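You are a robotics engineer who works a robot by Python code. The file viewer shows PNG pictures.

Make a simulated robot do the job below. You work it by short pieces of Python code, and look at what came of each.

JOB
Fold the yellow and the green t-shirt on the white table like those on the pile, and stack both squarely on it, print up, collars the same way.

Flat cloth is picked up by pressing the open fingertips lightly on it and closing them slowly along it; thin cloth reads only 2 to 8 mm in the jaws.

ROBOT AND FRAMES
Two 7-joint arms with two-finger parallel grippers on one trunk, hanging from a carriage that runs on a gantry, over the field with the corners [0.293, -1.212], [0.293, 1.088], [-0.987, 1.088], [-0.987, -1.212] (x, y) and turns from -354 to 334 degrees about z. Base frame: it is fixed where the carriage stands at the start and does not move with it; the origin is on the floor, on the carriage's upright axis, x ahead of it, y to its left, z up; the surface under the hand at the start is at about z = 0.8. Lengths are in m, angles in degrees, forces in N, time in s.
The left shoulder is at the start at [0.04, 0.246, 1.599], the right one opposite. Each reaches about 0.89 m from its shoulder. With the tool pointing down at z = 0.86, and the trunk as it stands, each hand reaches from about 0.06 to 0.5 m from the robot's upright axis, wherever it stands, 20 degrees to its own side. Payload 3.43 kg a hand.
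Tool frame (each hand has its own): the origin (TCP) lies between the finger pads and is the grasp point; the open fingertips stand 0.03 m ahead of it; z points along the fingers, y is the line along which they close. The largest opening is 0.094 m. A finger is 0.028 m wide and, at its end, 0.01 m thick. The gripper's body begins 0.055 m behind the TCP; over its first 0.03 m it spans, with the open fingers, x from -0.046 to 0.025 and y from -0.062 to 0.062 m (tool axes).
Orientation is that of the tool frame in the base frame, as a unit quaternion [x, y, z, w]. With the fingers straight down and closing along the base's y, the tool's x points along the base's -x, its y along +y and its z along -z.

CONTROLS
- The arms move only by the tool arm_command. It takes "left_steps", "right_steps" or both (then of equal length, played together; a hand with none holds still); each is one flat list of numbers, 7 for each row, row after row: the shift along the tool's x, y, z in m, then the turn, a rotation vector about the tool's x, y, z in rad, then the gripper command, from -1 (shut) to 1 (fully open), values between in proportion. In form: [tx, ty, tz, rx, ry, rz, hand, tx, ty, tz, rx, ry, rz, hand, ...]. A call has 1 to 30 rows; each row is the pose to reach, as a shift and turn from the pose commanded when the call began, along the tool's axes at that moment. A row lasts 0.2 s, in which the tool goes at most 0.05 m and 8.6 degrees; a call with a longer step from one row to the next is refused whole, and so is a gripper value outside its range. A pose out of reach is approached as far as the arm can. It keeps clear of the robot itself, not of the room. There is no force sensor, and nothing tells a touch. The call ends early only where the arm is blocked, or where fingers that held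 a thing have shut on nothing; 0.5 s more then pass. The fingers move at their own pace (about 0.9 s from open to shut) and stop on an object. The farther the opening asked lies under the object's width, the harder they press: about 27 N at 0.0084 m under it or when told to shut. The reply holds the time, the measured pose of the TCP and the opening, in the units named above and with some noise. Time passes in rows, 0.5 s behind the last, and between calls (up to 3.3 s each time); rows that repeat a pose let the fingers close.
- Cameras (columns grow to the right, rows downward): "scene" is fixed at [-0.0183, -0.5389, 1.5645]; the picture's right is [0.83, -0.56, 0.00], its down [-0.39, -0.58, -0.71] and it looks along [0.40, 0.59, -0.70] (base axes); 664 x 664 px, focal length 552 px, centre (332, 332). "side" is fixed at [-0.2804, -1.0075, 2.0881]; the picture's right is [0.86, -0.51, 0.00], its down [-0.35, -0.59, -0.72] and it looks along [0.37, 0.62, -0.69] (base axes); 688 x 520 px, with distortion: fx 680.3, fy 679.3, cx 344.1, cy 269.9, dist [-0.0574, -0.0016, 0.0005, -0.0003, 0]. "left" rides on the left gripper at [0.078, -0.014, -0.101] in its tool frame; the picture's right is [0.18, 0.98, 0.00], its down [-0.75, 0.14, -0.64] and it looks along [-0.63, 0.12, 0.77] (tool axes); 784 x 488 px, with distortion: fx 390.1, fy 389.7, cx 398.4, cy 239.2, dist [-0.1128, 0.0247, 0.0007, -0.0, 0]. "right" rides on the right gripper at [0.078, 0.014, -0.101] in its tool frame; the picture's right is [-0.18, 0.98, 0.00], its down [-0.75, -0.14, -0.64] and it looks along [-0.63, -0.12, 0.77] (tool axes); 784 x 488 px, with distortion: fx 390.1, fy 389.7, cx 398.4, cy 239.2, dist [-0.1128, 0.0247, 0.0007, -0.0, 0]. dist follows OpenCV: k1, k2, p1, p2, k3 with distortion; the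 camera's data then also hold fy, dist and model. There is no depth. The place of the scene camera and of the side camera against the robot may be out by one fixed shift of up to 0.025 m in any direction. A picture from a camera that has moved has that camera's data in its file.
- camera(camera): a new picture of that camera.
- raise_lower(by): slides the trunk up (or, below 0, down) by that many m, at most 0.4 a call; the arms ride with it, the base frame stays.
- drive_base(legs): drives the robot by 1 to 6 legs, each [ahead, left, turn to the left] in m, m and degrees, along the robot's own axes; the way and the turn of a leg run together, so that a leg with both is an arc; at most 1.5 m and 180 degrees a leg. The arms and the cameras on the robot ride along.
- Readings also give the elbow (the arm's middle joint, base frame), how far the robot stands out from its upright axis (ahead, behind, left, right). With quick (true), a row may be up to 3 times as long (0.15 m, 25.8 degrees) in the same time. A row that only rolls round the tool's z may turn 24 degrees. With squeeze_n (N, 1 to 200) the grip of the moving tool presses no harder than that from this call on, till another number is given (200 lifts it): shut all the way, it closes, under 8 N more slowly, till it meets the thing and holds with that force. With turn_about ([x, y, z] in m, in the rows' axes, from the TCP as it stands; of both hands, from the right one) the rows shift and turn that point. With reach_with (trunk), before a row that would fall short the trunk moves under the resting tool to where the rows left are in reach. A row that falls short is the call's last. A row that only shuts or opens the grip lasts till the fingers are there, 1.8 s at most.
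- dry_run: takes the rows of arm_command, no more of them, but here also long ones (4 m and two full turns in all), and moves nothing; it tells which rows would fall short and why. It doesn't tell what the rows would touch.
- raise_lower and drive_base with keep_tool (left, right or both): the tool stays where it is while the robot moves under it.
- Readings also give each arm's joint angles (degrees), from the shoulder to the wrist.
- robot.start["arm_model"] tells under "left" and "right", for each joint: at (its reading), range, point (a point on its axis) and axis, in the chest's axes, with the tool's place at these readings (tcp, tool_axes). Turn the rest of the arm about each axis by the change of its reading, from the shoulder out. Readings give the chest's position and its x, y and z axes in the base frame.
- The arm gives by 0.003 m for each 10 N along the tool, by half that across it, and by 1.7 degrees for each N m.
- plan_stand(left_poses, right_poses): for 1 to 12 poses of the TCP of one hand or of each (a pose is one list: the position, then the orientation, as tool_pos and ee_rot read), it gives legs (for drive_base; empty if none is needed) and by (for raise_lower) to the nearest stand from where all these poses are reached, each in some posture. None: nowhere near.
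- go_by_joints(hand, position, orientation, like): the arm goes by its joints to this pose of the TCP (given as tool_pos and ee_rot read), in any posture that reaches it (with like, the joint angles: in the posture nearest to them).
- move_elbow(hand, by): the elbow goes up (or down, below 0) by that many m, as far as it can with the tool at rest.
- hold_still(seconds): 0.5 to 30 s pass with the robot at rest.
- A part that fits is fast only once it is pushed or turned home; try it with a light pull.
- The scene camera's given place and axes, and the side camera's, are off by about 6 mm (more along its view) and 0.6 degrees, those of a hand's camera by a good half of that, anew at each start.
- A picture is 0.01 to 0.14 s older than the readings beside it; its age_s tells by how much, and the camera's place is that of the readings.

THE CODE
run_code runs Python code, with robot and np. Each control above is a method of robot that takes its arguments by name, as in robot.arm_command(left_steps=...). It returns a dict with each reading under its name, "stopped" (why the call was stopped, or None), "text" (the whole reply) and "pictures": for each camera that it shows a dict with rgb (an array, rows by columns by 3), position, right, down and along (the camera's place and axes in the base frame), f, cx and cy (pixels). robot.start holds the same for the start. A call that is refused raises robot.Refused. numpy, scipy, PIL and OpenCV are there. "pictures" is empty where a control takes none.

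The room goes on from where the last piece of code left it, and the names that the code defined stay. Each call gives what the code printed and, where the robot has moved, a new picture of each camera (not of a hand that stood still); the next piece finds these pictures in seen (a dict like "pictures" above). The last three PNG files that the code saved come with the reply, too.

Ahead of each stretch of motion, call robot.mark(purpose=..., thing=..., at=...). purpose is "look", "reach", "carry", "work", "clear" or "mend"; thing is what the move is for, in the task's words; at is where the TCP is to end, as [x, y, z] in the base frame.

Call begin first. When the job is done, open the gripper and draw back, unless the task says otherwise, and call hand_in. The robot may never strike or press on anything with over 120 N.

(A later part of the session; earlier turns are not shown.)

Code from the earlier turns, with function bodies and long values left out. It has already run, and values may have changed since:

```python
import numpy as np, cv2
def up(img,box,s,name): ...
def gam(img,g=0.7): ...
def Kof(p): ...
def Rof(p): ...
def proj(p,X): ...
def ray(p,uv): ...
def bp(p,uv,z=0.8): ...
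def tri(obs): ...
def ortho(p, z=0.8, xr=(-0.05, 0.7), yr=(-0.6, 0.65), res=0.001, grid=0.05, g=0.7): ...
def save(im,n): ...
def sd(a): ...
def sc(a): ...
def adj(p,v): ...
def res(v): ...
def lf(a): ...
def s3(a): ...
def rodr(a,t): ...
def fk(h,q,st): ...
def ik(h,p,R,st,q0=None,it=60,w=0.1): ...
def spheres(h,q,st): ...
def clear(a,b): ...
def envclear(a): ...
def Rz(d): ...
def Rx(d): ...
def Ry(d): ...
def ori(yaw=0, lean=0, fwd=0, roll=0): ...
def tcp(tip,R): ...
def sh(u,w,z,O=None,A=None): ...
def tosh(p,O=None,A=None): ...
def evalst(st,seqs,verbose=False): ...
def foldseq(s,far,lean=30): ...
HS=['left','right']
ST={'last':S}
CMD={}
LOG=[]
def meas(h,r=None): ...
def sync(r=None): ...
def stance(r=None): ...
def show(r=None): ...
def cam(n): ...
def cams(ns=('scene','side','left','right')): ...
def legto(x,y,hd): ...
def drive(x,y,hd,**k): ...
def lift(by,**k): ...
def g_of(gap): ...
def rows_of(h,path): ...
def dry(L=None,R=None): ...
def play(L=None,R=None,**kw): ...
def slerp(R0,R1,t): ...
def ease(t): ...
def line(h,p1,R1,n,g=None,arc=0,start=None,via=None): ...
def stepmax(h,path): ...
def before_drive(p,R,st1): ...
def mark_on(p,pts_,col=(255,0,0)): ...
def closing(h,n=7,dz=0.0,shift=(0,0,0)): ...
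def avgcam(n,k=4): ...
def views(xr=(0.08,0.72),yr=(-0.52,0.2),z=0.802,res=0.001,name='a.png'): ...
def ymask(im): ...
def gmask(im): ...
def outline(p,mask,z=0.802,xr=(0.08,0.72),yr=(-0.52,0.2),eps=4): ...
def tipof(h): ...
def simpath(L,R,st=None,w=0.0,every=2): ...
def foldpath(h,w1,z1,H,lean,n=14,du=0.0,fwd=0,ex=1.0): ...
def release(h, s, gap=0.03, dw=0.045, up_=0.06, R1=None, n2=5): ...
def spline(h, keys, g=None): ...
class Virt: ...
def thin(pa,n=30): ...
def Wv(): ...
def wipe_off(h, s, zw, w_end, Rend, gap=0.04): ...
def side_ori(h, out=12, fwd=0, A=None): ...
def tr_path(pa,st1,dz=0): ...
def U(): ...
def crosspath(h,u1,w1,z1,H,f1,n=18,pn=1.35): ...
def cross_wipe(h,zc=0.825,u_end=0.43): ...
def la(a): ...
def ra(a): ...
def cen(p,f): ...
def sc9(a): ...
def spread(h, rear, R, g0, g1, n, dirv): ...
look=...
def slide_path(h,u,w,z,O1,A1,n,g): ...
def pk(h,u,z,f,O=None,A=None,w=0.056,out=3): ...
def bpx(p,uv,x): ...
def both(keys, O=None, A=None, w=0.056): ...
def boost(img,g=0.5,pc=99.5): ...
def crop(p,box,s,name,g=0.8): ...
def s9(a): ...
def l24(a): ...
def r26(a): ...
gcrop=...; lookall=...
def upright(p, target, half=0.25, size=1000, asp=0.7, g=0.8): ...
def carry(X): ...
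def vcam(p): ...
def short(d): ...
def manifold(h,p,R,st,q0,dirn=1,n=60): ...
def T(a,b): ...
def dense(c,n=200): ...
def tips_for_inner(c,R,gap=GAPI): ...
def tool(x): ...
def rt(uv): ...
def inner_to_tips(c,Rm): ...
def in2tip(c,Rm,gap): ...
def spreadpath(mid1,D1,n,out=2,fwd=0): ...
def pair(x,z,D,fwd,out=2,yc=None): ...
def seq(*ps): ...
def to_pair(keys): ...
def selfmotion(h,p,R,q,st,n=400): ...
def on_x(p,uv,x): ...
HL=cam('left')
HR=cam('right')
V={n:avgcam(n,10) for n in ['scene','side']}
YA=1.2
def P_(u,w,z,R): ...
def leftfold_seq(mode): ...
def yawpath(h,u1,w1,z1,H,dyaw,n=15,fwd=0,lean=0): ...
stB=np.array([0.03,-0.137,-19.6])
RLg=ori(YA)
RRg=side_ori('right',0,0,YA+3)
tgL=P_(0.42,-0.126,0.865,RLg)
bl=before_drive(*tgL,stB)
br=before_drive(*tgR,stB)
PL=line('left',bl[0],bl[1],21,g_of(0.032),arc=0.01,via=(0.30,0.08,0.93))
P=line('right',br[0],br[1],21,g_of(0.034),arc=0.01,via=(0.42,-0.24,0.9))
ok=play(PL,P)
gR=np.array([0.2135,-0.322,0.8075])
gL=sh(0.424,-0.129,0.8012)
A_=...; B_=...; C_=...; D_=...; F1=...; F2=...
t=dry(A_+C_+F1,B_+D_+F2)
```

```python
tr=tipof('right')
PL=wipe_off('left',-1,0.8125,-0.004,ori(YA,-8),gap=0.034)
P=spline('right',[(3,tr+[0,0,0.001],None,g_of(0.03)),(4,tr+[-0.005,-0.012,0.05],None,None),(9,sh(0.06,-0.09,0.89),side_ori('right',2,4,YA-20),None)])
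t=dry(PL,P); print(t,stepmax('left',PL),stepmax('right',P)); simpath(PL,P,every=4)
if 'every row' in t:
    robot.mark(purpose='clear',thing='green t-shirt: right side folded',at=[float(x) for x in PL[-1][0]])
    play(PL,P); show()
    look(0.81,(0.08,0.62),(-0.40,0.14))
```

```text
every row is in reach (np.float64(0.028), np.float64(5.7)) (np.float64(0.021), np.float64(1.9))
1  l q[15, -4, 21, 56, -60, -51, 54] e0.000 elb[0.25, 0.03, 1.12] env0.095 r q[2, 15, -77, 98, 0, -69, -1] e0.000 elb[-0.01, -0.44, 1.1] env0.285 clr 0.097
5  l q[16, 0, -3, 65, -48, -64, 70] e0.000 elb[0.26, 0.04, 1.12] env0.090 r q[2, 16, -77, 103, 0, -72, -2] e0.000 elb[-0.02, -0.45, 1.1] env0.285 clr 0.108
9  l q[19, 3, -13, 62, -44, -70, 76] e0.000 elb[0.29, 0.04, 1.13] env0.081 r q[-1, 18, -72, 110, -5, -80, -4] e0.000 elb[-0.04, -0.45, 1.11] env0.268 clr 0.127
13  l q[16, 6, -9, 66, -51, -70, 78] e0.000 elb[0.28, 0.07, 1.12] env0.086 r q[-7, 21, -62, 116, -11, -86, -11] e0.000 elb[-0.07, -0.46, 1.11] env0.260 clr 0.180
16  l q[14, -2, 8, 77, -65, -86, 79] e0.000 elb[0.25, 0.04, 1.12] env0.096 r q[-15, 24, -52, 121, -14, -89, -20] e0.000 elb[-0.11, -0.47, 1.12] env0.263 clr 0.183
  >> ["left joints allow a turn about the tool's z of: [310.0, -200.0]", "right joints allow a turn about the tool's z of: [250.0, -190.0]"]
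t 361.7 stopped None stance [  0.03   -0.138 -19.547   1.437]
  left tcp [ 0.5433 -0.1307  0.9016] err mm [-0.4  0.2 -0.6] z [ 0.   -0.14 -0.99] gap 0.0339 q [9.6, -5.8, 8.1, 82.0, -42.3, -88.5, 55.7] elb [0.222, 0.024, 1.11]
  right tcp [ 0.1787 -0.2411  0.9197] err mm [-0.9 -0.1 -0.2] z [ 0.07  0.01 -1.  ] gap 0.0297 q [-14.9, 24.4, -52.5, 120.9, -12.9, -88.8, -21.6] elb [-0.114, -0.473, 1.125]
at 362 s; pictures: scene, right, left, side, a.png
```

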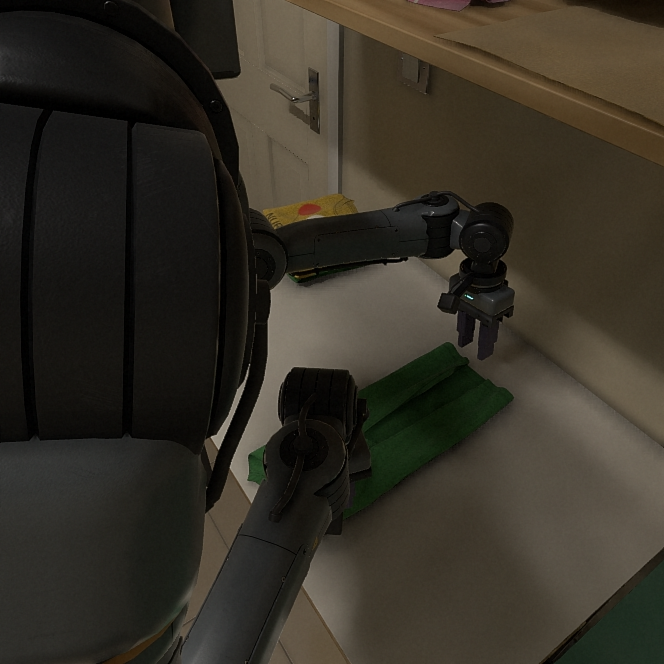

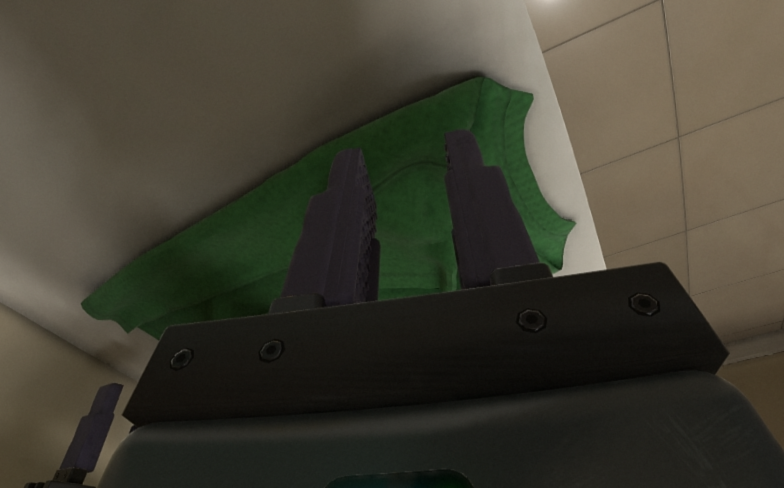

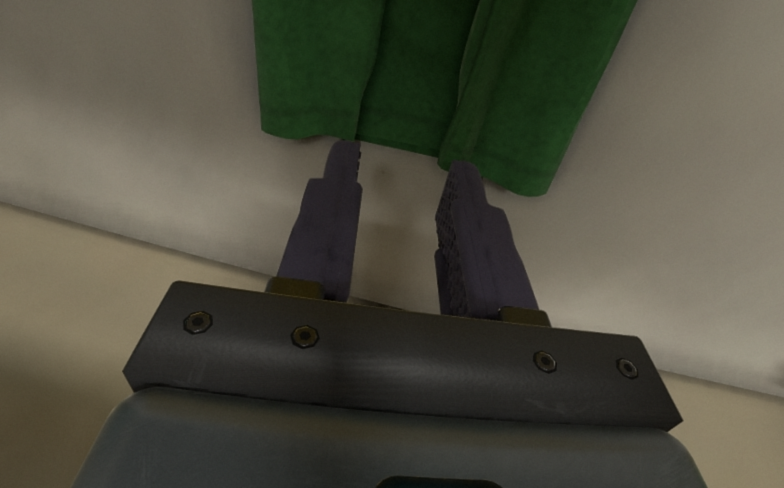

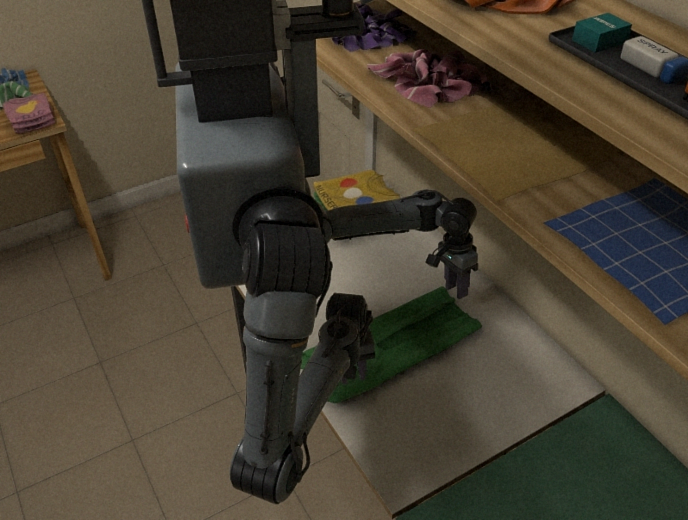

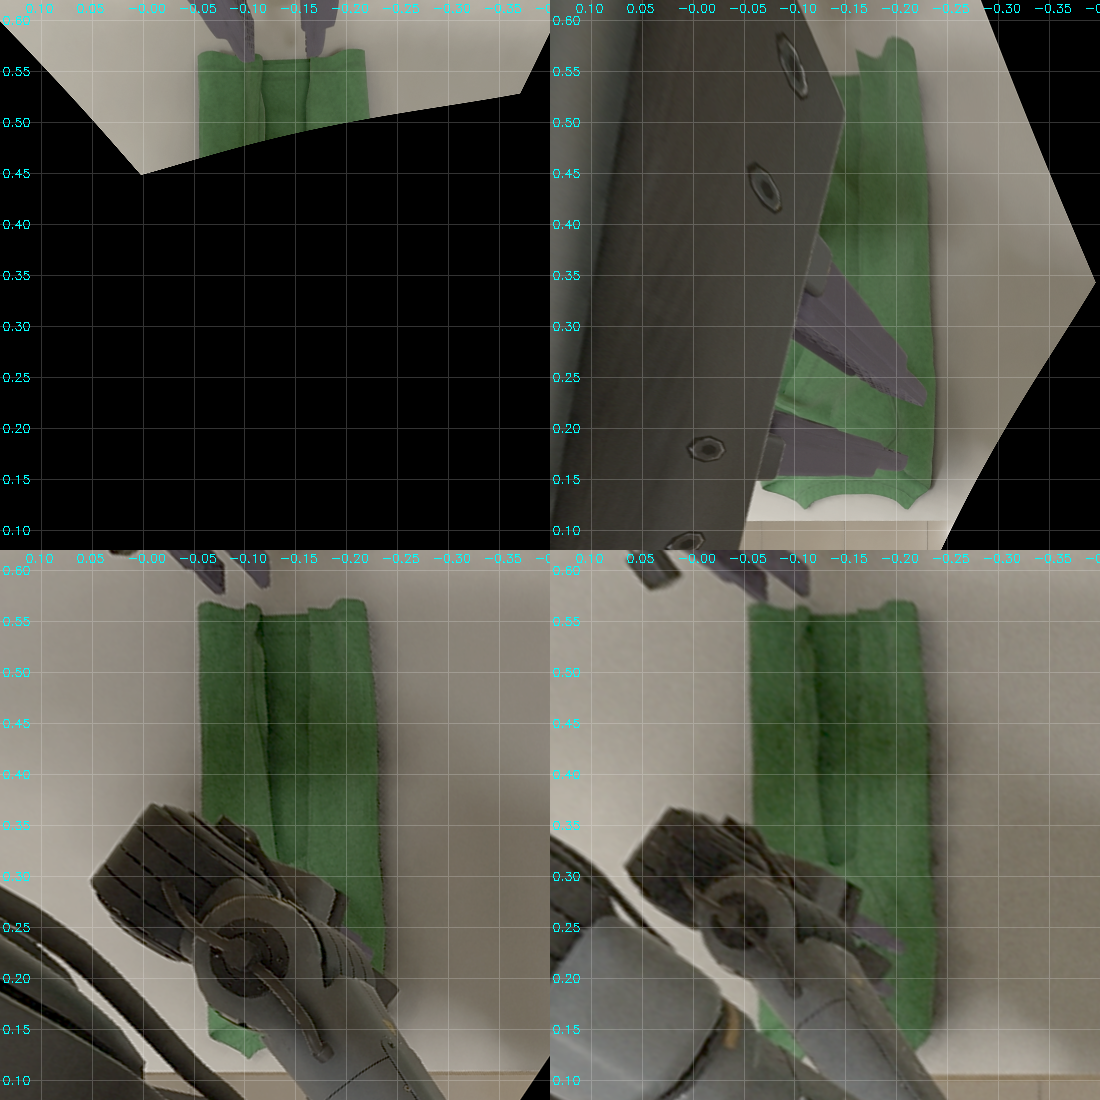

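```python
show(); lookall()
YO=np.array([0.12,-0.151]); YA=1.7
print(tosh(outline(V['scene'],gmask,z=0.808,eps=3)).round(3).tolist())
print(tosh(outline(V['side'],gmask,z=0.808,eps=3)).round(3).tolist())
def cross_seq(f1):
    o={}
    for h,s in (('left',1),('right',-1)):
        o[h]=[P_(0.039,s*0.064,0.86,side_ori(h,2,0)),P_(0.039,s*0.064,0.802,side_ori(h,2,0)),P_(0.12,s*0.064,0.91,side_ori(h,2,9)),P_(0.22,s*0.064,0.96,side_ori(h,2,8)),P_(0.32,s*0.064,0.91,side_ori(h,2,f1/3)),P_(0.387,s*0.064,0.83,side_ori(h,2,f1)),P_(0.43,s*0.064,0.82,side_ori(h,2,0))]
    return o
for xb in (0.03,0.05,0.07):
    for f1 in (-12,-18,-24):
        print(xb,f1,evalst(np.array([xb,-0.153,YA,1.437]),cross_seq(f1)))
```

```text
t 361.7 stopped None stance [  0.03   -0.138 -19.547   1.437]
  left tcp [ 0.5433 -0.1307  0.9016] err mm [-0.4  0.2 -0.6] z [ 0.   -0.14 -0.99] gap 0.0339 q [9.6, -5.8, 8.1, 82.0, -42.3, -88.5, 55.7] elb [0.222, 0.024, 1.11]
  right tcp [ 0.1787 -0.2411  0.9197] err mm [-0.9 -0.1 -0.2] z [ 0.07  0.01 -1.  ] gap 0.0297 q [-14.9, 24.4, -52.5, 120.9, -12.9, -88.8, -21.6] elb [-0.114, -0.473, 1.125]
[[0.452, 0.077], [0.449, 0.083], [0.244, 0.085], [0.235, 0.074], [0.245, 0.067], [0.23, 0.039], [0.2, 0.023], [0.182, -0.024], [0.162, -0.052], [0.154, -0.056], [0.131, -0.05], [0.122, -0.064], [0.106, -0.077], [0.092, -0.076], [0.086, -0.085], [0.126, -0.089], [0.243, -0.084], [0.303, -0.087], [0.445, -0.078], [0.45, -0.072], [0.451, -0.057], [0.441, -0.042], [0.436, 0.017], [0.447, 0.03], [0.444, 0.049]]
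[[0.451, 0.078], [0.442, 0.084], [0.295, 0.08], [0.233, 0.084], [0.209, 0.068], [0.198, 0.031], [0.17, -0.014], [0.144, -0.018], [0.114, -0.058], [0.107, -0.06], [0.102, -0.055], [0.112, -0.031], [0.11, -0.025], [0.095, -0.047], [0.08, -0.037], [0.066, -0.048], [0.056, -0.037], [0.018, -0.058], [0.01, -0.067], [0.025, -0.081], [0.056, -0.081], [0.087, -0.088], [0.355, -0.087], [0.438, -0.08], [0.449, -0.07], [0.449, -0.054], [0.439, -0.038], [0.441, -0.025], [0.437, -0.019], [0.435, 0.004], [0.438, 0.023], [0.446, 0.032], [0.443, 0.047]]
0.03 -12 [ 0.     0.036  0.073 12.851]
0.03 -18 [ 0.     0.036  0.073 11.289]
0.03 -24 [0.    0.036 0.054 9.761]
0.05 -12 [ 0.     0.036  0.073 12.497]
0.05 -18 [ 0.     0.036  0.073 10.867]
0.05 -24 [0.    0.036 0.054 9.286]
0.07 -12 [ 0.     0.036  0.073 12.275]
0.07 -18 [ 0.     0.036  0.073 10.596]
0.07 -24 [0.    0.036 0.054 8.962]
at 362 s; pictures: none, as the robot has not moved
```

```python
stC=np.array([0.05,-0.153,YA]); WC=0.064
tg={h:P_(0.042,s*(WC+0.004),0.875,side_ori(h,2,0)) for h,s in (('left',1),('right',-1))}
bl=before_drive(*tg['left'],stC); br=before_drive(*tg['right'],stC); print(bl[0],br[0])
PL=line('left',bl[0],bl[1],21,g_of(0.042),via=(0.33,-0.03,0.92)); P=line('right',br[0],br[1],9,g_of(0.042))
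P=P+[P[-1]]*12
print(stepmax('left',PL),stepmax('right',P),dry(PL,P)); simpath(PL,P,every=3)
```

```text
[ 0.15854804 -0.11008895  0.90498172] [ 0.11234353 -0.24022383  0.90498172]
(np.float64(0.024), np.float64(6.8)) (np.float64(0.01), np.float64(0.6)) every row is in reach
1  l q[8, -6, 9, 85, -44, -90, 54] e0.000 elb[0.21, 0.02, 1.11] env0.112 r q[-15, 25, -53, 121, -12, -89, -21] e0.000 elb[-0.11, -0.48, 1.13] env0.266 clr 0.164
4  l q[0, -10, 12, 94, -49, -93, 42] e0.000 elb[0.16, 0.02, 1.1] env0.120 r q[-16, 27, -55, 122, -11, -87, -20] e0.000 elb[-0.13, -0.49, 1.13] env0.282 clr 0.159
7  l q[-11, -12, 11, 106, -46, -94, 21] e0.000 elb[0.1, 0.03, 1.11] env0.120 r q[-18, 30, -57, 123, -10, -86, -18] e0.000 elb[-0.14, -0.5, 1.14] env0.285 clr 0.168
10  l q[-23, -10, 4, 115, -40, -92, 1] e0.000 elb[0.03, 0.06, 1.12] env0.120 r q[-18, 31, -58, 123, -9, -85, -18] e0.000 elb[-0.14, -0.5, 1.14] env0.285 clr 0.158
13  l q[-33, 0, -7, 121, -38, -89, -7] e0.000 elb[0.0, 0.13, 1.14] env0.120 r q[-18, 31, -58, 123, -9, -85, -18] e0.000 elb[-0.14, -0.5, 1.14] env0.285 clr 0.109
16  l q[-33, 15, -23, 124, -39, -85, -4] e0.000 elb[0.03, 0.21, 1.14] env0.120 r q[-18, 31, -58, 123, -9, -85, -18] e0.000 elb[-0.14, -0.5, 1.14] env0.285 clr 0.079
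19  l q[-25, 26, -41, 123, -38, -85, 1] e0.000 elb[0.09, 0.24, 1.14] env0.120 r q[-18, 32, -58, 123, -9, -85, -18] e0.000 elb[-0.14, -0.5, 1.14] env0.285 clr 0.057
21  l q[-20, 28, -50, 122, -38, -86, 3] e0.000 elb[0.11, 0.24, 1.14] env0.120 r q[-18, 32, -58, 123, -8, -85, -18] e0.000 elb[-0.14, -0.5, 1.14] env0.285 clr 0.044
at 362 s; pictures: scene, side
```

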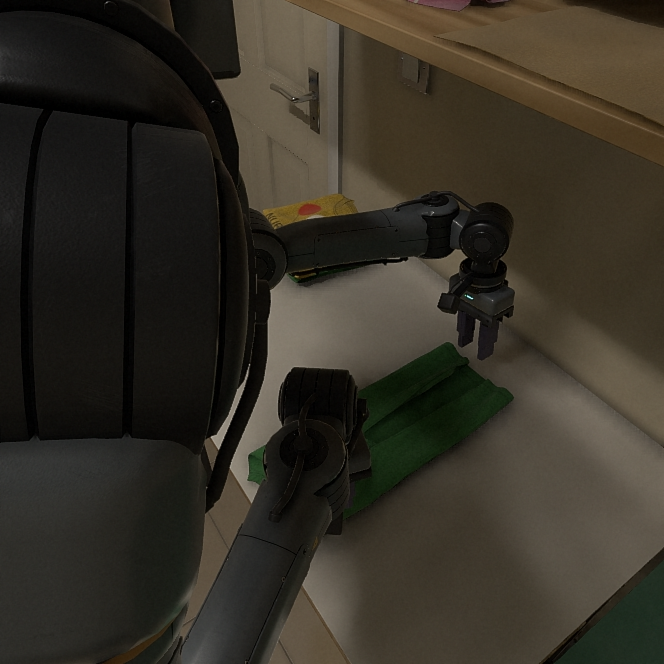

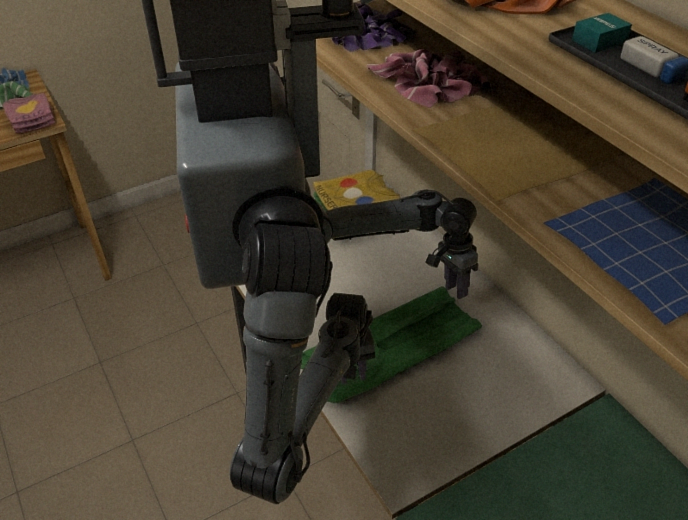

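```python
robot.mark(purpose='reach',thing='green t-shirt: both shoulders',at=[float(v) for v in tg['left'][0]])
ok=play(PL,P)
if ok:
    r=drive(*stC); print(r['stopped'])
show(); lookall()
save(np.hstack([ortho(p,0.808,(0.09,0.31),(-0.26,-0.04),0.0003,0.02,0.5) for p in (HL,HR)]),'a.png')
```

```text
>> ["left joints allow a turn about the tool's z of: [210.0, -260.0]", "right joints allow a turn about the tool's z of: [250.0, -210.0]"]
None
t 369.0 stopped None stance [ 0.05  -0.154  1.576  1.437]
  left tcp [ 0.1599 -0.0812  0.9048] err mm [0. 0. 0.] z [ 0.   -0.04 -1.  ] gap 0.0416 q [-19.8, 29.0, -51.1, 122.4, -31.9, -85.4, -1.4] elb [-0.006, 0.234, 1.14]
  right tcp [ 0.1632 -0.2196  0.9049] err mm [0. 0. 0.] z [ 0.    0.03 -1.  ] gap 0.0416 q [-17.9, 31.7, -58.0, 123.0, -11.3, -85.2, -15.4] elb [0.024, -0.556, 1.144]
at 369 s; pictures: scene, right, left, side, a.png
```

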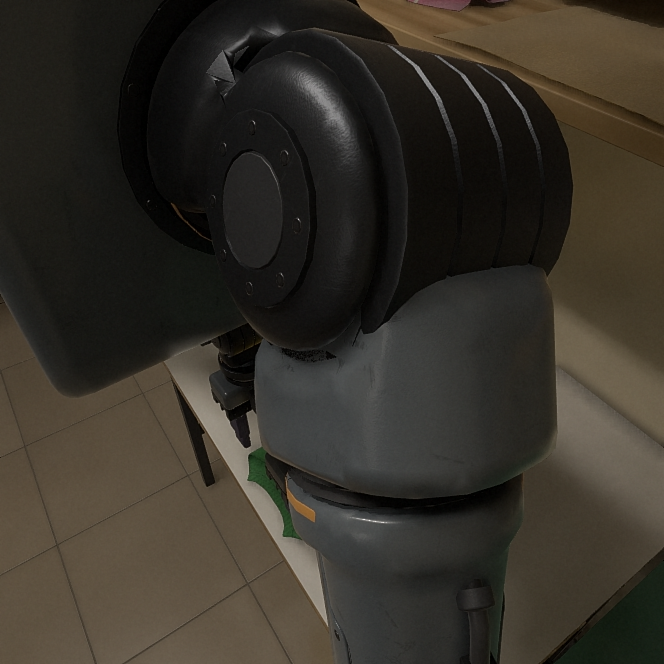

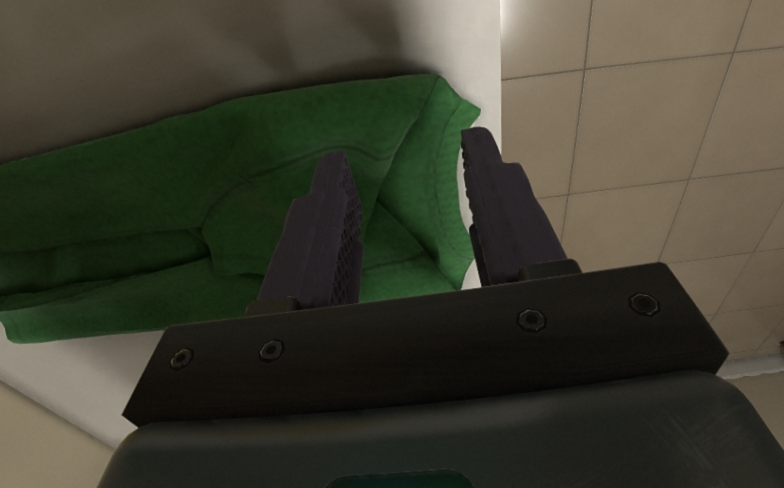

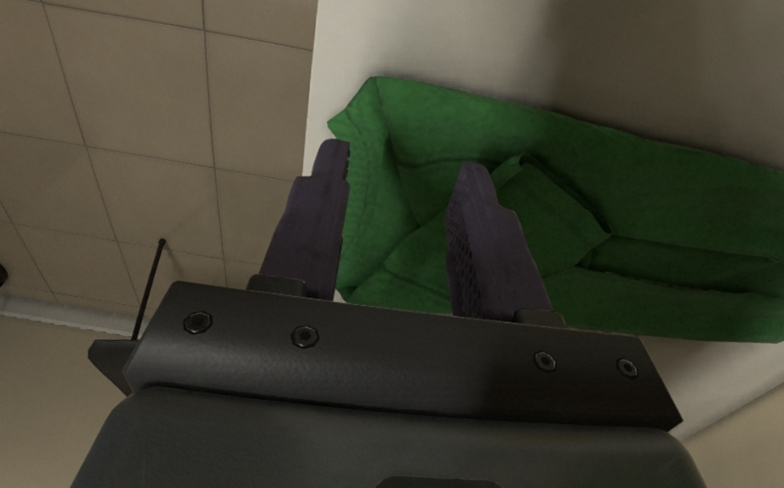

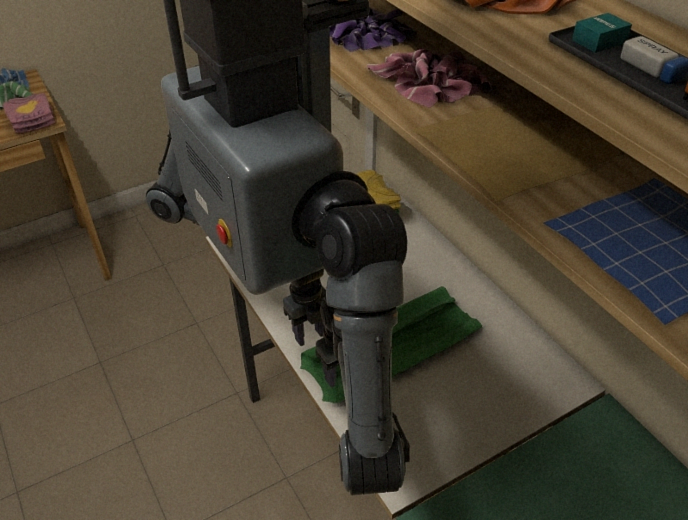

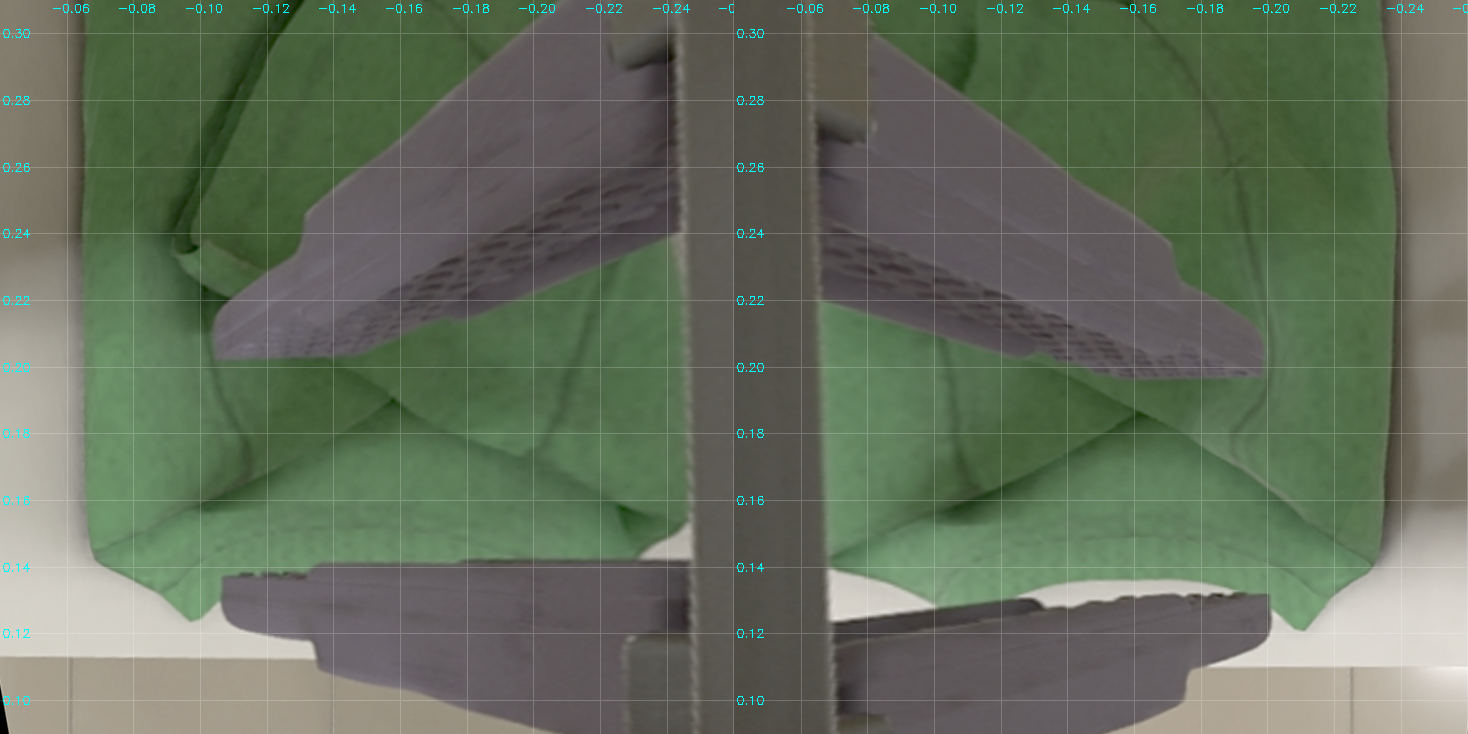

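```python
YO=np.array([0.12,-0.150]); OUT=2
with Virt() as v:
    A_,B_=[spline(h,[(3,sh(0.038,s*WC,0.825),side_ori(h,2,3),g_of(0.044)),(3,sh(0.038,s*WC,0.8025),side_ori(h,2,3),None)]) for h,s in (('left',1),('right',-1))]
    v.add(A_,B_)
    C_,D_=[closing(h,8,shift=0.017*Rz(YA)[:,0]) for h in HS]
    v.add(C_,D_)
    F1,F2=[crosspath(h,0.386,s*WC+0.0005,0.829,0.145,-20) for h,s in (('left',1),('right',-1))]
t=dry(A_+C_[-2:]+F1,B_+D_[-2:]+F2); print(t,stepmax('left',A_+C_+F1),stepmax('right',B_+D_+F2)); simpath(A_+F1,B_+F2,every=4)
if 'every row' in t:
    robot.mark(purpose='reach',thing='green t-shirt: both shoulders',at=[float(x) for x in A_[-1][0]])
    play(A_+C_,B_+D_); show(); lookall()
    save(np.hstack([crop(HL,(250,20,570,300),2.5,None,0.55),crop(HR,(250,20,570,300),2.5,None,0.55)]),'a.png')
```

```text
every row is in reach (np.float64(0.033), np.float64(4.7)) (np.float64(0.033), np.float64(4.7))
1  l q[-12, 32, -60, 119, -30, -82, 5] e0.000 elb[0.03, 0.25, 1.14] env0.186 r q[-13, 33, -64, 119, -11, -82, -11] e0.000 elb[0.05, -0.56, 1.14] env0.173 clr 0.040
5  l q[3, 34, -81, 111, -20, -74, 12] e0.000 elb[0.1, 0.26, 1.14] env0.186 r q[-3, 34, -77, 111, -6, -75, -5] e0.000 elb[0.09, -0.56, 1.14] env0.173 clr 0.036
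9  l q[-5, 32, -63, 116, -34, -80, 12] e0.000 elb[0.07, 0.25, 1.14] env0.186 r q[-7, 32, -64, 117, -16, -80, -6] e0.000 elb[0.08, -0.56, 1.14] env0.173 clr 0.036
13  l q[-16, 21, -40, 125, -39, -91, -7] e0.000 elb[0.02, 0.2, 1.12] env0.186 r q[-12, 26, -48, 126, -19, -90, -18] e0.000 elb[0.05, -0.53, 1.12] env0.173 clr 0.036
17  l q[-10, -2, -21, 113, -24, -102, -46] e0.000 elb[0.05, 0.07, 1.1] env0.146 r q[-8, 2, -27, 113, -12, -101, -52] e0.000 elb[0.07, -0.39, 1.1] env0.146 clr 0.036
21  l q[11, -10, -12, 76, -9, -103, -65] e0.000 elb[0.18, 0.03, 1.12] env0.122 r q[12, -10, -15, 76, -3, -103, -70] e0.000 elb[0.19, -0.33, 1.12] env0.119 clr 0.036
24  l q[24, -12, -8, 52, -8, -96, -68] e0.000 elb[0.25, 0.02, 1.15] env0.073 r q[24, -12, -10, 51, -3, -96, -72] e0.000 elb[0.26, -0.32, 1.15] env0.069 clr 0.036
  >> ["left joints allow a turn about the tool's z of: [270.0, -230.0]", "right joints allow a turn about the tool's z of: [200.0, -280.0]"]
t 372.2 stopped None stance [ 0.05  -0.154  1.599  1.437]
  left tcp [ 0.1707 -0.0845  0.8345] err mm [-0.8 -1.1  2.1] z [ 0.06 -0.04 -1.  ] gap 0.0077 q [1.1, 33.4, -75.8, 109.4, -22.0, -73.0, 9.7] elb [0.093, 0.255, 1.138]
  right tcp [ 0.1746 -0.2125  0.8341] err mm [-0.7  0.9  1.7] z [ 0.05  0.04 -1.  ] gap 0.008 q [-5.2, 32.3, -71.6, 109.5, -8.2, -73.9, -7.5] elb [0.084, -0.555, 1.135]
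at 372 s; pictures: scene, right, left, side, a.png
```

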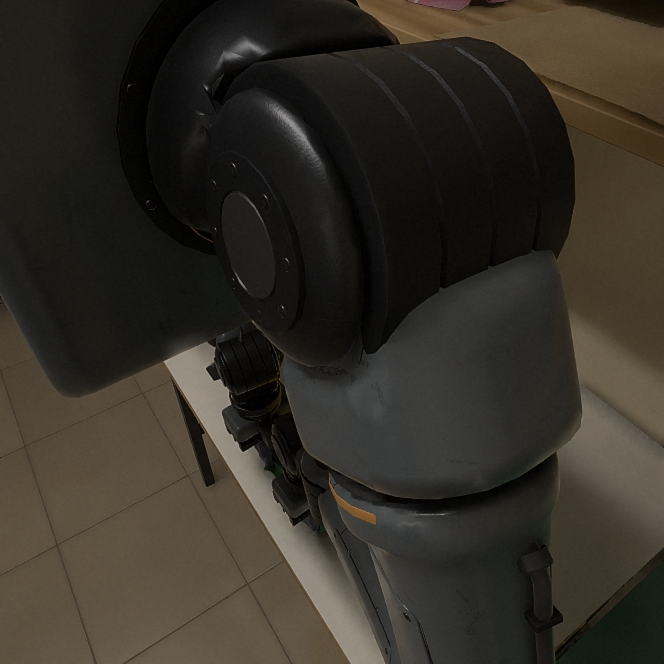

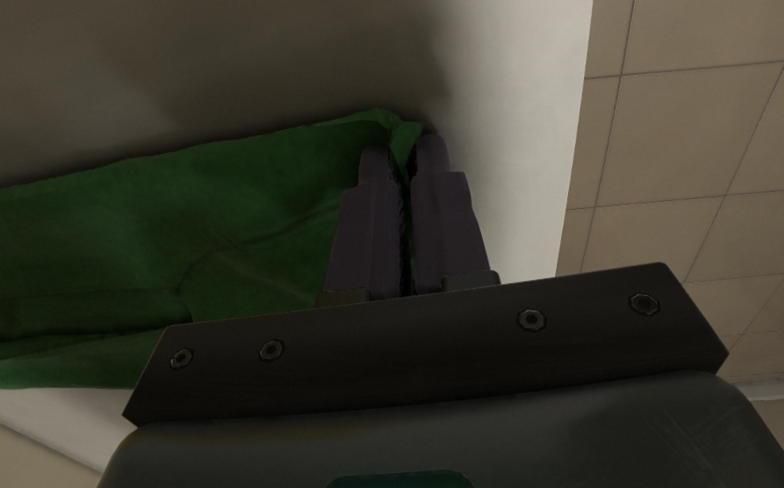

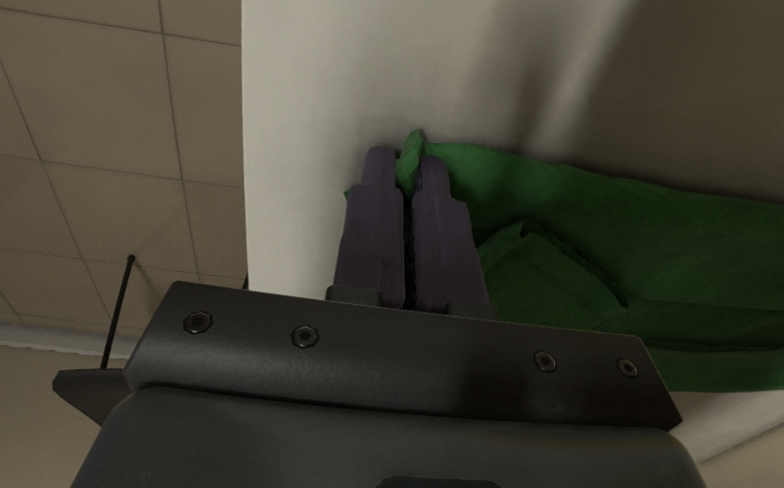

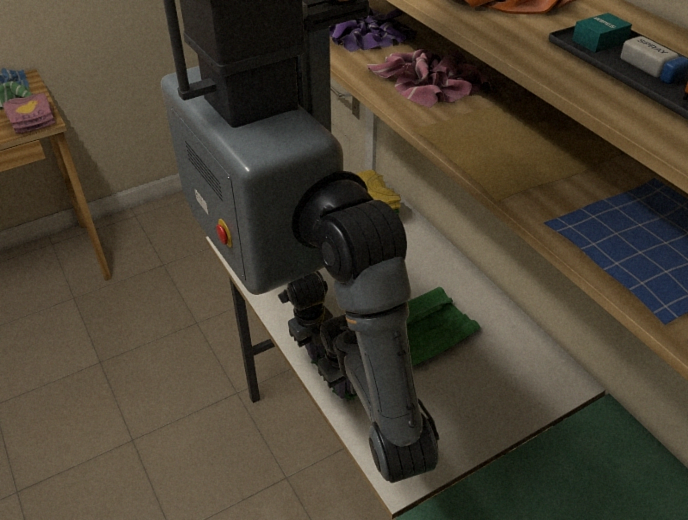

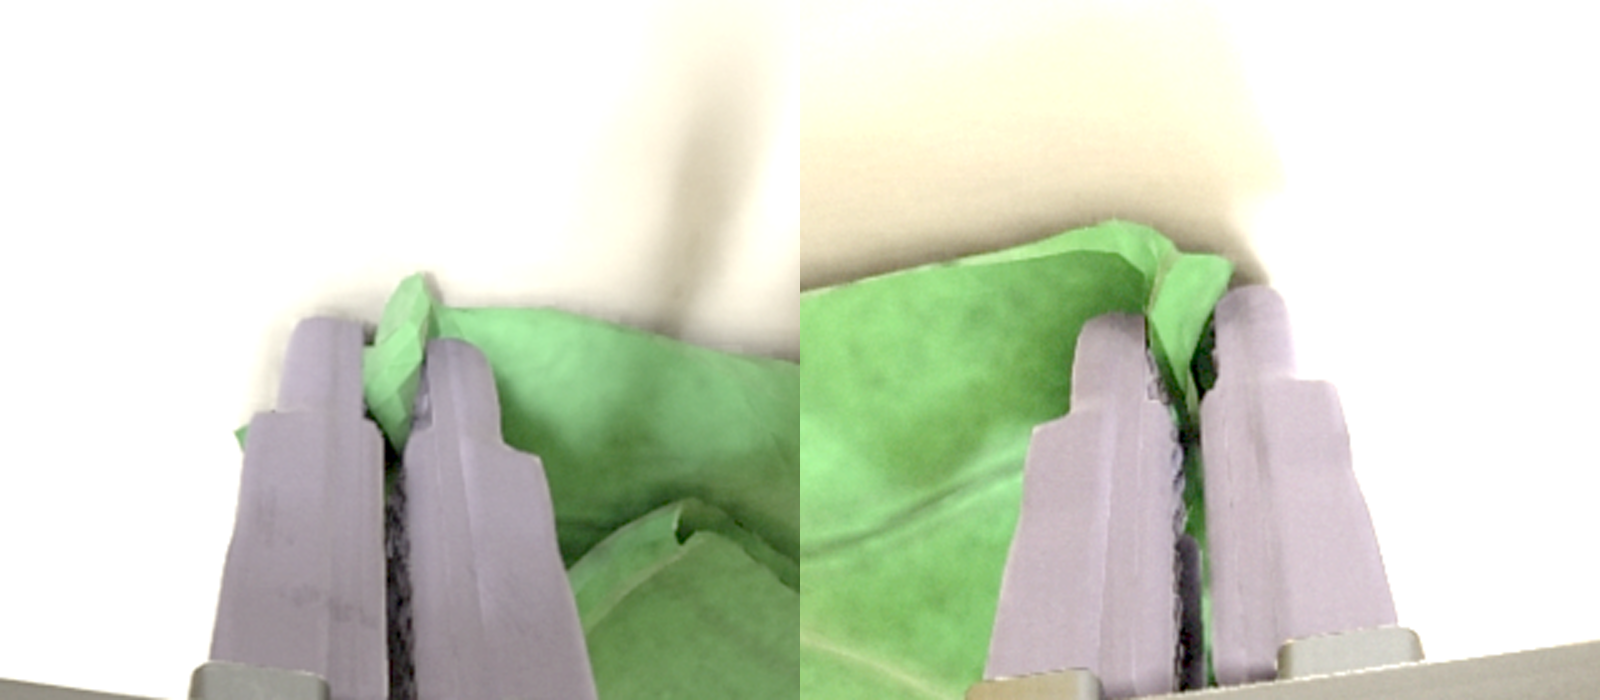

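```python
robot.mark(purpose='work',thing='green t-shirt: fold it in half',at=[float(x) for x in F1[-1][0]])
play(F1,F2); show()
look(0.815,(0.28,0.62),(-0.31,0.03))
save(np.hstack([crop(HL,(100,0,700,330),1.35,None,0.55),crop(HR,(100,0,700,330),1.35,None,0.55)]),'b.png')
```

```text
>> ["left joints allow a turn about the tool's z of: [290.0, -60.0]", "right joints allow a turn about the tool's z of: [60.0, -300.0]", 'stopped in row 9 (left hand): the arm was blocked; the commanded pose is now the measured one']
STOPPED/short stopped in row 9 (left hand): the arm was blocked; the commanded pose is now the measured one
t 378.3 stopped stopped in row 9 (left hand): the arm was blocked; the commanded pose is now the measured one stance [ 0.051 -0.154  1.599  1.438]
  left tcp [ 0.2673 -0.0808  0.954 ] err mm [0. 0. 0.] z [ 0.17 -0.03 -0.98] gap 0.0073 q [64.2, 16.0, -116.5, 122.4, -76.0, -48.7, 107.8] elb [0.376, 0.168, 1.28]
  right tcp [ 0.2753 -0.21    0.9553] err mm [0. 0. 0.] z [ 0.19  0.04 -0.98] gap 0.007 q [62.3, 16.1, -114.1, 121.7, -78.6, -50.0, 107.8] elb [0.388, -0.457, 1.271]
at 378 s; pictures: scene, right, left, side, a.png, b.png
```

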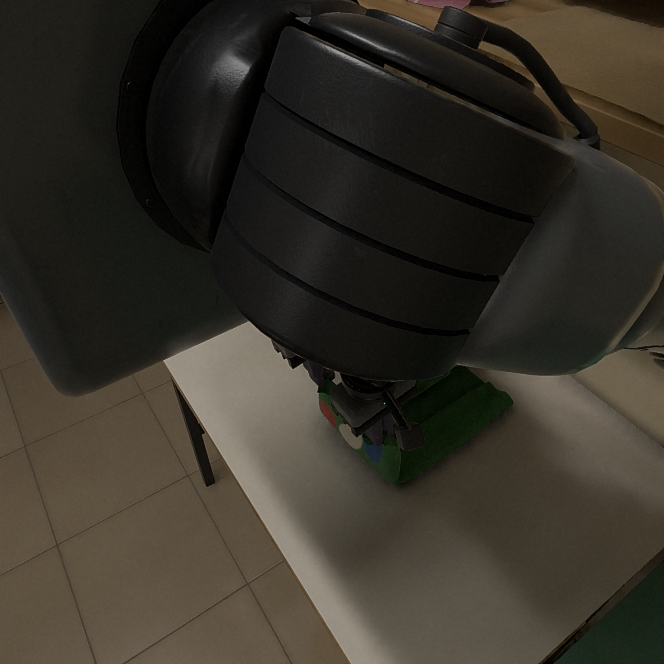

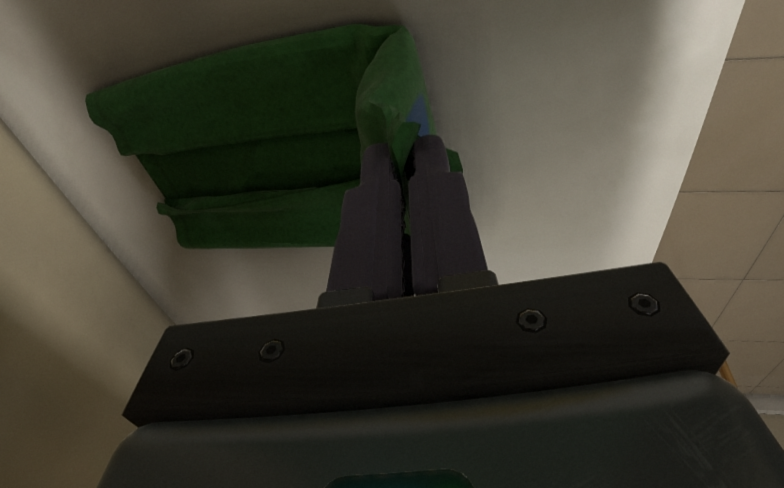

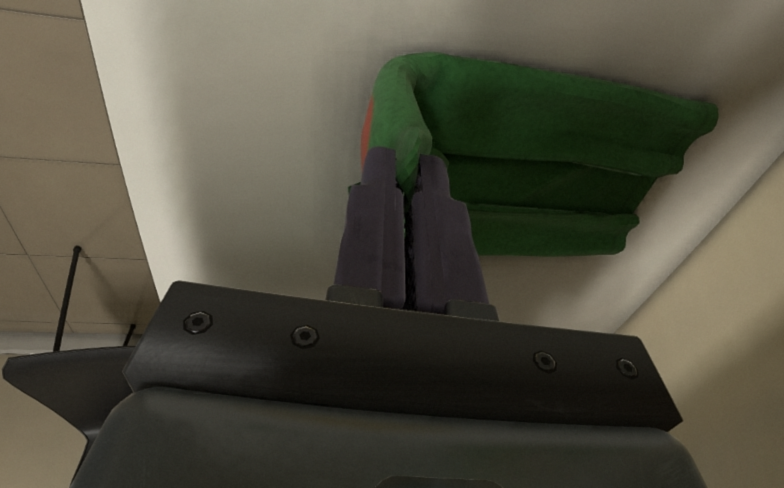

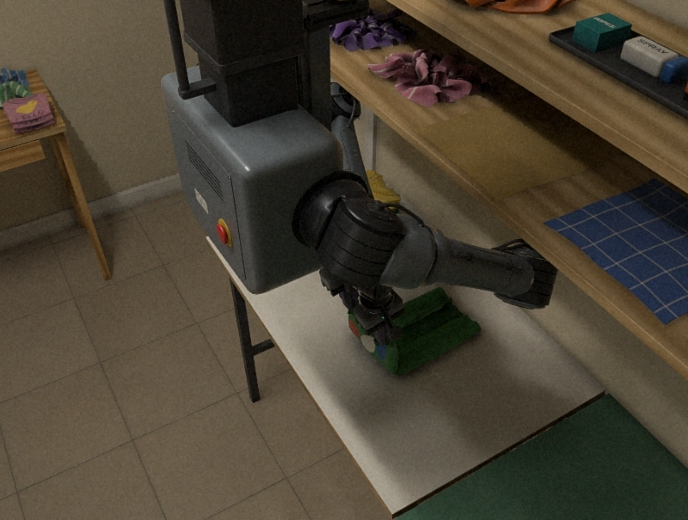

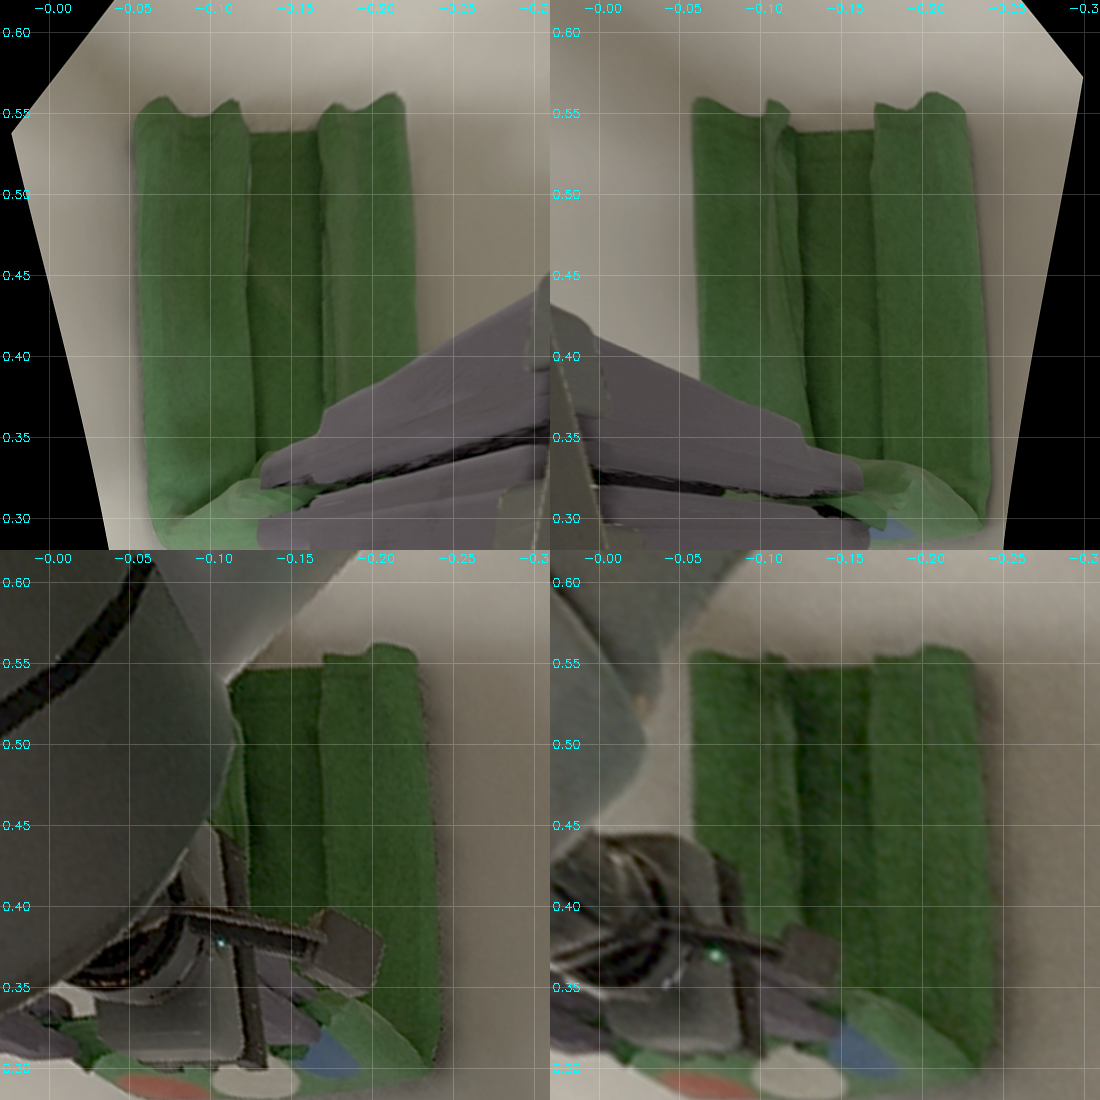

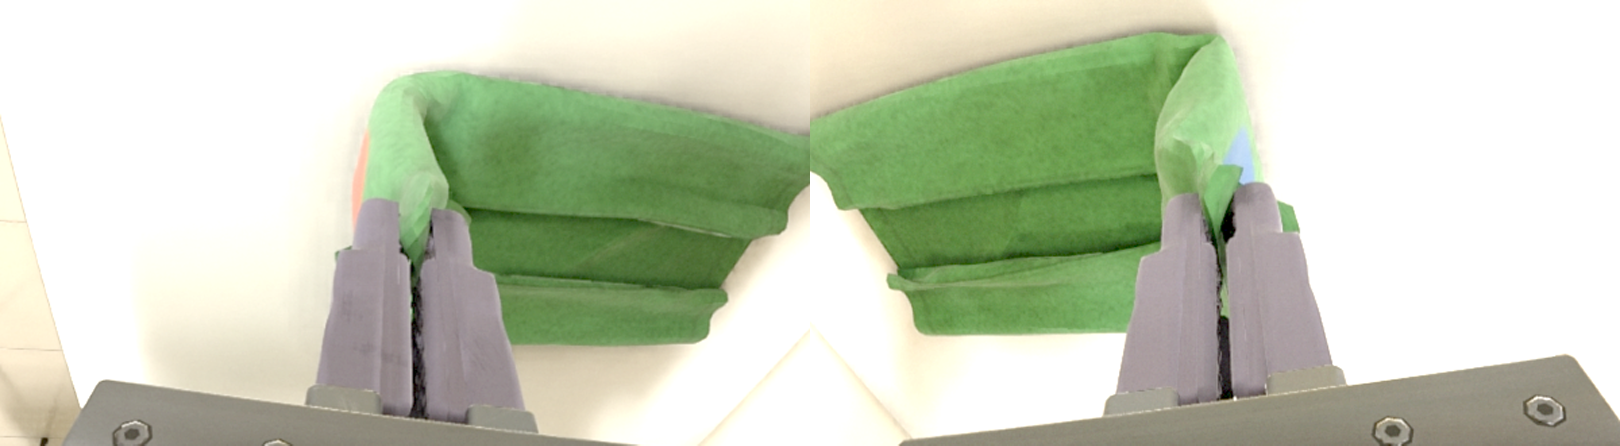

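```python
print(LOG[-1])
s0=robot.start['pictures']['side']['rgb']; s1=avgcam('side',6)['rgb']
d=cv2.GaussianBlur(np.abs(s0.astype(float)/s0.mean()-s1.astype(float)/s1.mean()).max(2),(5,5),0)
save(np.vstack([cv2.resize(np.hstack([s0[0:330,260:688],s1[0:330,260:688]]),None,fx=1.7,fy=1.7,interpolation=cv2.INTER_CUBIC)]),'a.png')
for nm,box in [('purple',(305,0,410,55)),('pink',(365,45,480,108)),('paper',(420,95,600,195)),('blue',(560,185,688,320)),('tray',(550,10,688,100))]:
    x0,y0,x1,y1=box; a=cv2.cvtColor(s0[y0:y1,x0:x1],cv2.COLOR_RGB2GRAY).astype(np.float32); b=cv2.cvtColor(s1[y0:y1,x0:x1],cv2.COLOR_RGB2GRAY).astype(np.float32)
    print(nm,np.round(cv2.phaseCorrelate(a,b,cv2.createHanningWindow(a.shape[::-1],cv2.CV_32F))[0],2))
st=stance()
for h in HS:
    q=np.radians(ST['last'][h+'_joint angles']); print(h,'env',round(envclear(spheres(h,q,st)),3))
    o=selfmotion(h,*CMD[h],q,st)
    for a in o[::14]: print('  ',a[0].round(2),np.degrees(a[1]).round(),round(a[2]),'wrist',fk(h,a[1],st)[2][4].round(2))
```

```text
clock: 378.3
left_tool_pos: [0.2673, -0.0808, 0.954]
left_ee_rot: [0.695, 0.713, 0.048, 0.073]
left_finger_gap: 0.0073
left_joint angles: [64.2, 16.0, -116.5, 122.4, -76.0, -48.7, 107.8]
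left_elbow: [0.376, 0.168, 1.28]
right_tool_pos: [0.2753, -0.21, 0.9553]
right_ee_rot: [0.714, -0.693, 0.052, -0.08]
right_finger_gap: 0.007
right_joint angles: [62.3, 16.1, -114.1, 121.7, -78.6, -50.0, 107.8]
right_elbow: [0.388, -0.457, 1.271]
left joints allow a turn about the tool's z of: [290.0, -60.0]
right joints allow a turn about the tool's z of: [60.0, -300.0]
trunk travel left (down, up): [-0.591, 0.19]
robot x, y, heading: [0.0476, -0.1541, 1.8]
stands out: [0.42, 0.09, 0.39, 0.39]
chest position: [0.0506, -0.1537, 1.4376]
chest axes: [[0.9996, 0.0279, 0.0001], [-0.0279, 0.9996, 0.0], [-0.0001, 0.0, 1.0]]
stopped in row 9 (left hand): the arm was blocked; the commanded pose is now the measured one
purple [0.06 0.21]
pink [-0.04  0.04]
paper [0.11 0.04]
blue [0.08 0.46]
tray [0.07 0.02]
left env -0.007
   [0.38 0.17 1.28] [  64.   16. -116.  122.  -76.  -49.  107.] 8 wrist [ 0.28 -0.09  1.2 ]
   [0.35 0.19 1.24] [  55.   20. -107.  122.  -84.  -53.  104.] 0 wrist [ 0.29 -0.09  1.2 ]
   [0.32 0.2  1.21] [ 46.  22. -97. 121. -92. -57. 102.] -8 wrist [ 0.29 -0.08  1.19]
   [0.28 0.2  1.18] [  37.   23.  -87.  120. -100.  -61.  100.] -16 wrist [ 0.29 -0.08  1.19]
   [0.25 0.2  1.16] [  29.   22.  -78.  118. -109.  -65.  100.] -25 wrist [ 0.3  -0.08  1.19]
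   [0.22 0.18 1.14] [  22.   19.  -70.  117. -120.  -69.  102.] -36 wrist [ 0.3  -0.09  1.18]
   [0.19 0.16 1.12] [  16.   16.  -64.  116. -131.  -72.  108.] -47 wrist [ 0.3  -0.09  1.18]
   [0.17 0.14 1.11] [  12.   12.  -61.  114. -143.  -74.  116.] -59 wrist [ 0.3  -0.1   1.17]
   [0.16 0.13 1.11] [  10.    9.  -59.  113. -155.  -76.  126.] -71 wrist [ 0.29 -0.12  1.17]
   [0.15 0.11 1.1 ] [   8.    7.  -59.  112. -167.  -77.  137.] -83 wrist [ 0.28 -0.13  1.17]
   [0.13 0.1  1.1 ] [   6.    6.  -59.  112. -178.  -77.  148.] -94 wrist [ 0.27 -0.14  1.17]
   [0.12 0.09 1.1 ] [   3.    5.  -60.  112. -189.  -77.  159.] -105 wrist [ 0.26 -0.14  1.17]
   [0.11 0.09 1.1 ] [   1.    4.  -60.  113. -201.  -76.  170.] -117 wrist [ 0.25 -0.15  1.16]
   [0.09 0.08 1.1 ] [  -3.    3.  -59.  114. -212.  -75.  180.] -128 wrist [ 0.23 -0.15  1.16]
right env -0.009
   [ 0.39 -0.46  1.27] [  62.   16. -114.  122.  -79.  -50.  108.] 5 wrist [ 0.29 -0.2   1.2 ]
   [ 0.36 -0.48  1.24] [  53.   20. -104.  121.  -87.  -54.  105.] -3 wrist [ 0.29 -0.2   1.2 ]
   [ 0.33 -0.49  1.2 ] [ 44.  21. -95. 120. -95. -58. 103.] -11 wrist [ 0.3  -0.2   1.19]
   [ 0.3  -0.49  1.18] [  36.   21.  -85.  119. -104.  -62.  102.] -20 wrist [ 0.3  -0.2   1.19]
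   [ 0.26 -0.48  1.15] [  28.   20.  -76.  117. -113.  -66.  102.] -29 wrist [ 0.3  -0.2   1.19]
   [ 0.23 -0.47  1.13] [  21.   17.  -69.  116. -124.  -70.  106.] -40 wrist [ 0.3  -0.2   1.18]
   [ 0.21 -0.45  1.12] [  16.   14.  -64.  114. -136.  -73.  112.] -52 wrist [ 0.3  -0.19  1.18]
   [ 0.19 -0.43  1.11] [  13.   11.  -62.  113. -148.  -75.  121.] -64 wrist [ 0.3  -0.18  1.18]
   [ 0.17 -0.42  1.11] [  10.    8.  -61.  112. -160.  -76.  132.] -76 wrist [ 0.29 -0.17  1.17]
   [ 0.16 -0.41  1.1 ] [   8.    6.  -61.  112. -171.  -77.  143.] -87 wrist [ 0.28 -0.16  1.17]
   [ 0.15 -0.4   1.1 ] [   6.    5.  -61.  111. -182.  -77.  154.] -98 wrist [ 0.27 -0.15  1.17]
   [ 0.14 -0.4   1.1 ] [   4.    4.  -62.  112. -194.  -77.  165.] -110 wrist [ 0.25 -0.14  1.17]
   [ 0.12 -0.39  1.1 ] [   1.    4.  -62.  112. -205.  -76.  176.] -121 wrist [ 0.24 -0.14  1.16]
   [ 0.1  -0.39  1.1 ] [  -3.    3.  -61.  114. -217.  -74.  186.] -133 wrist [ 0.23 -0.14  1.16]
at 378 s; pictures: a.png
```

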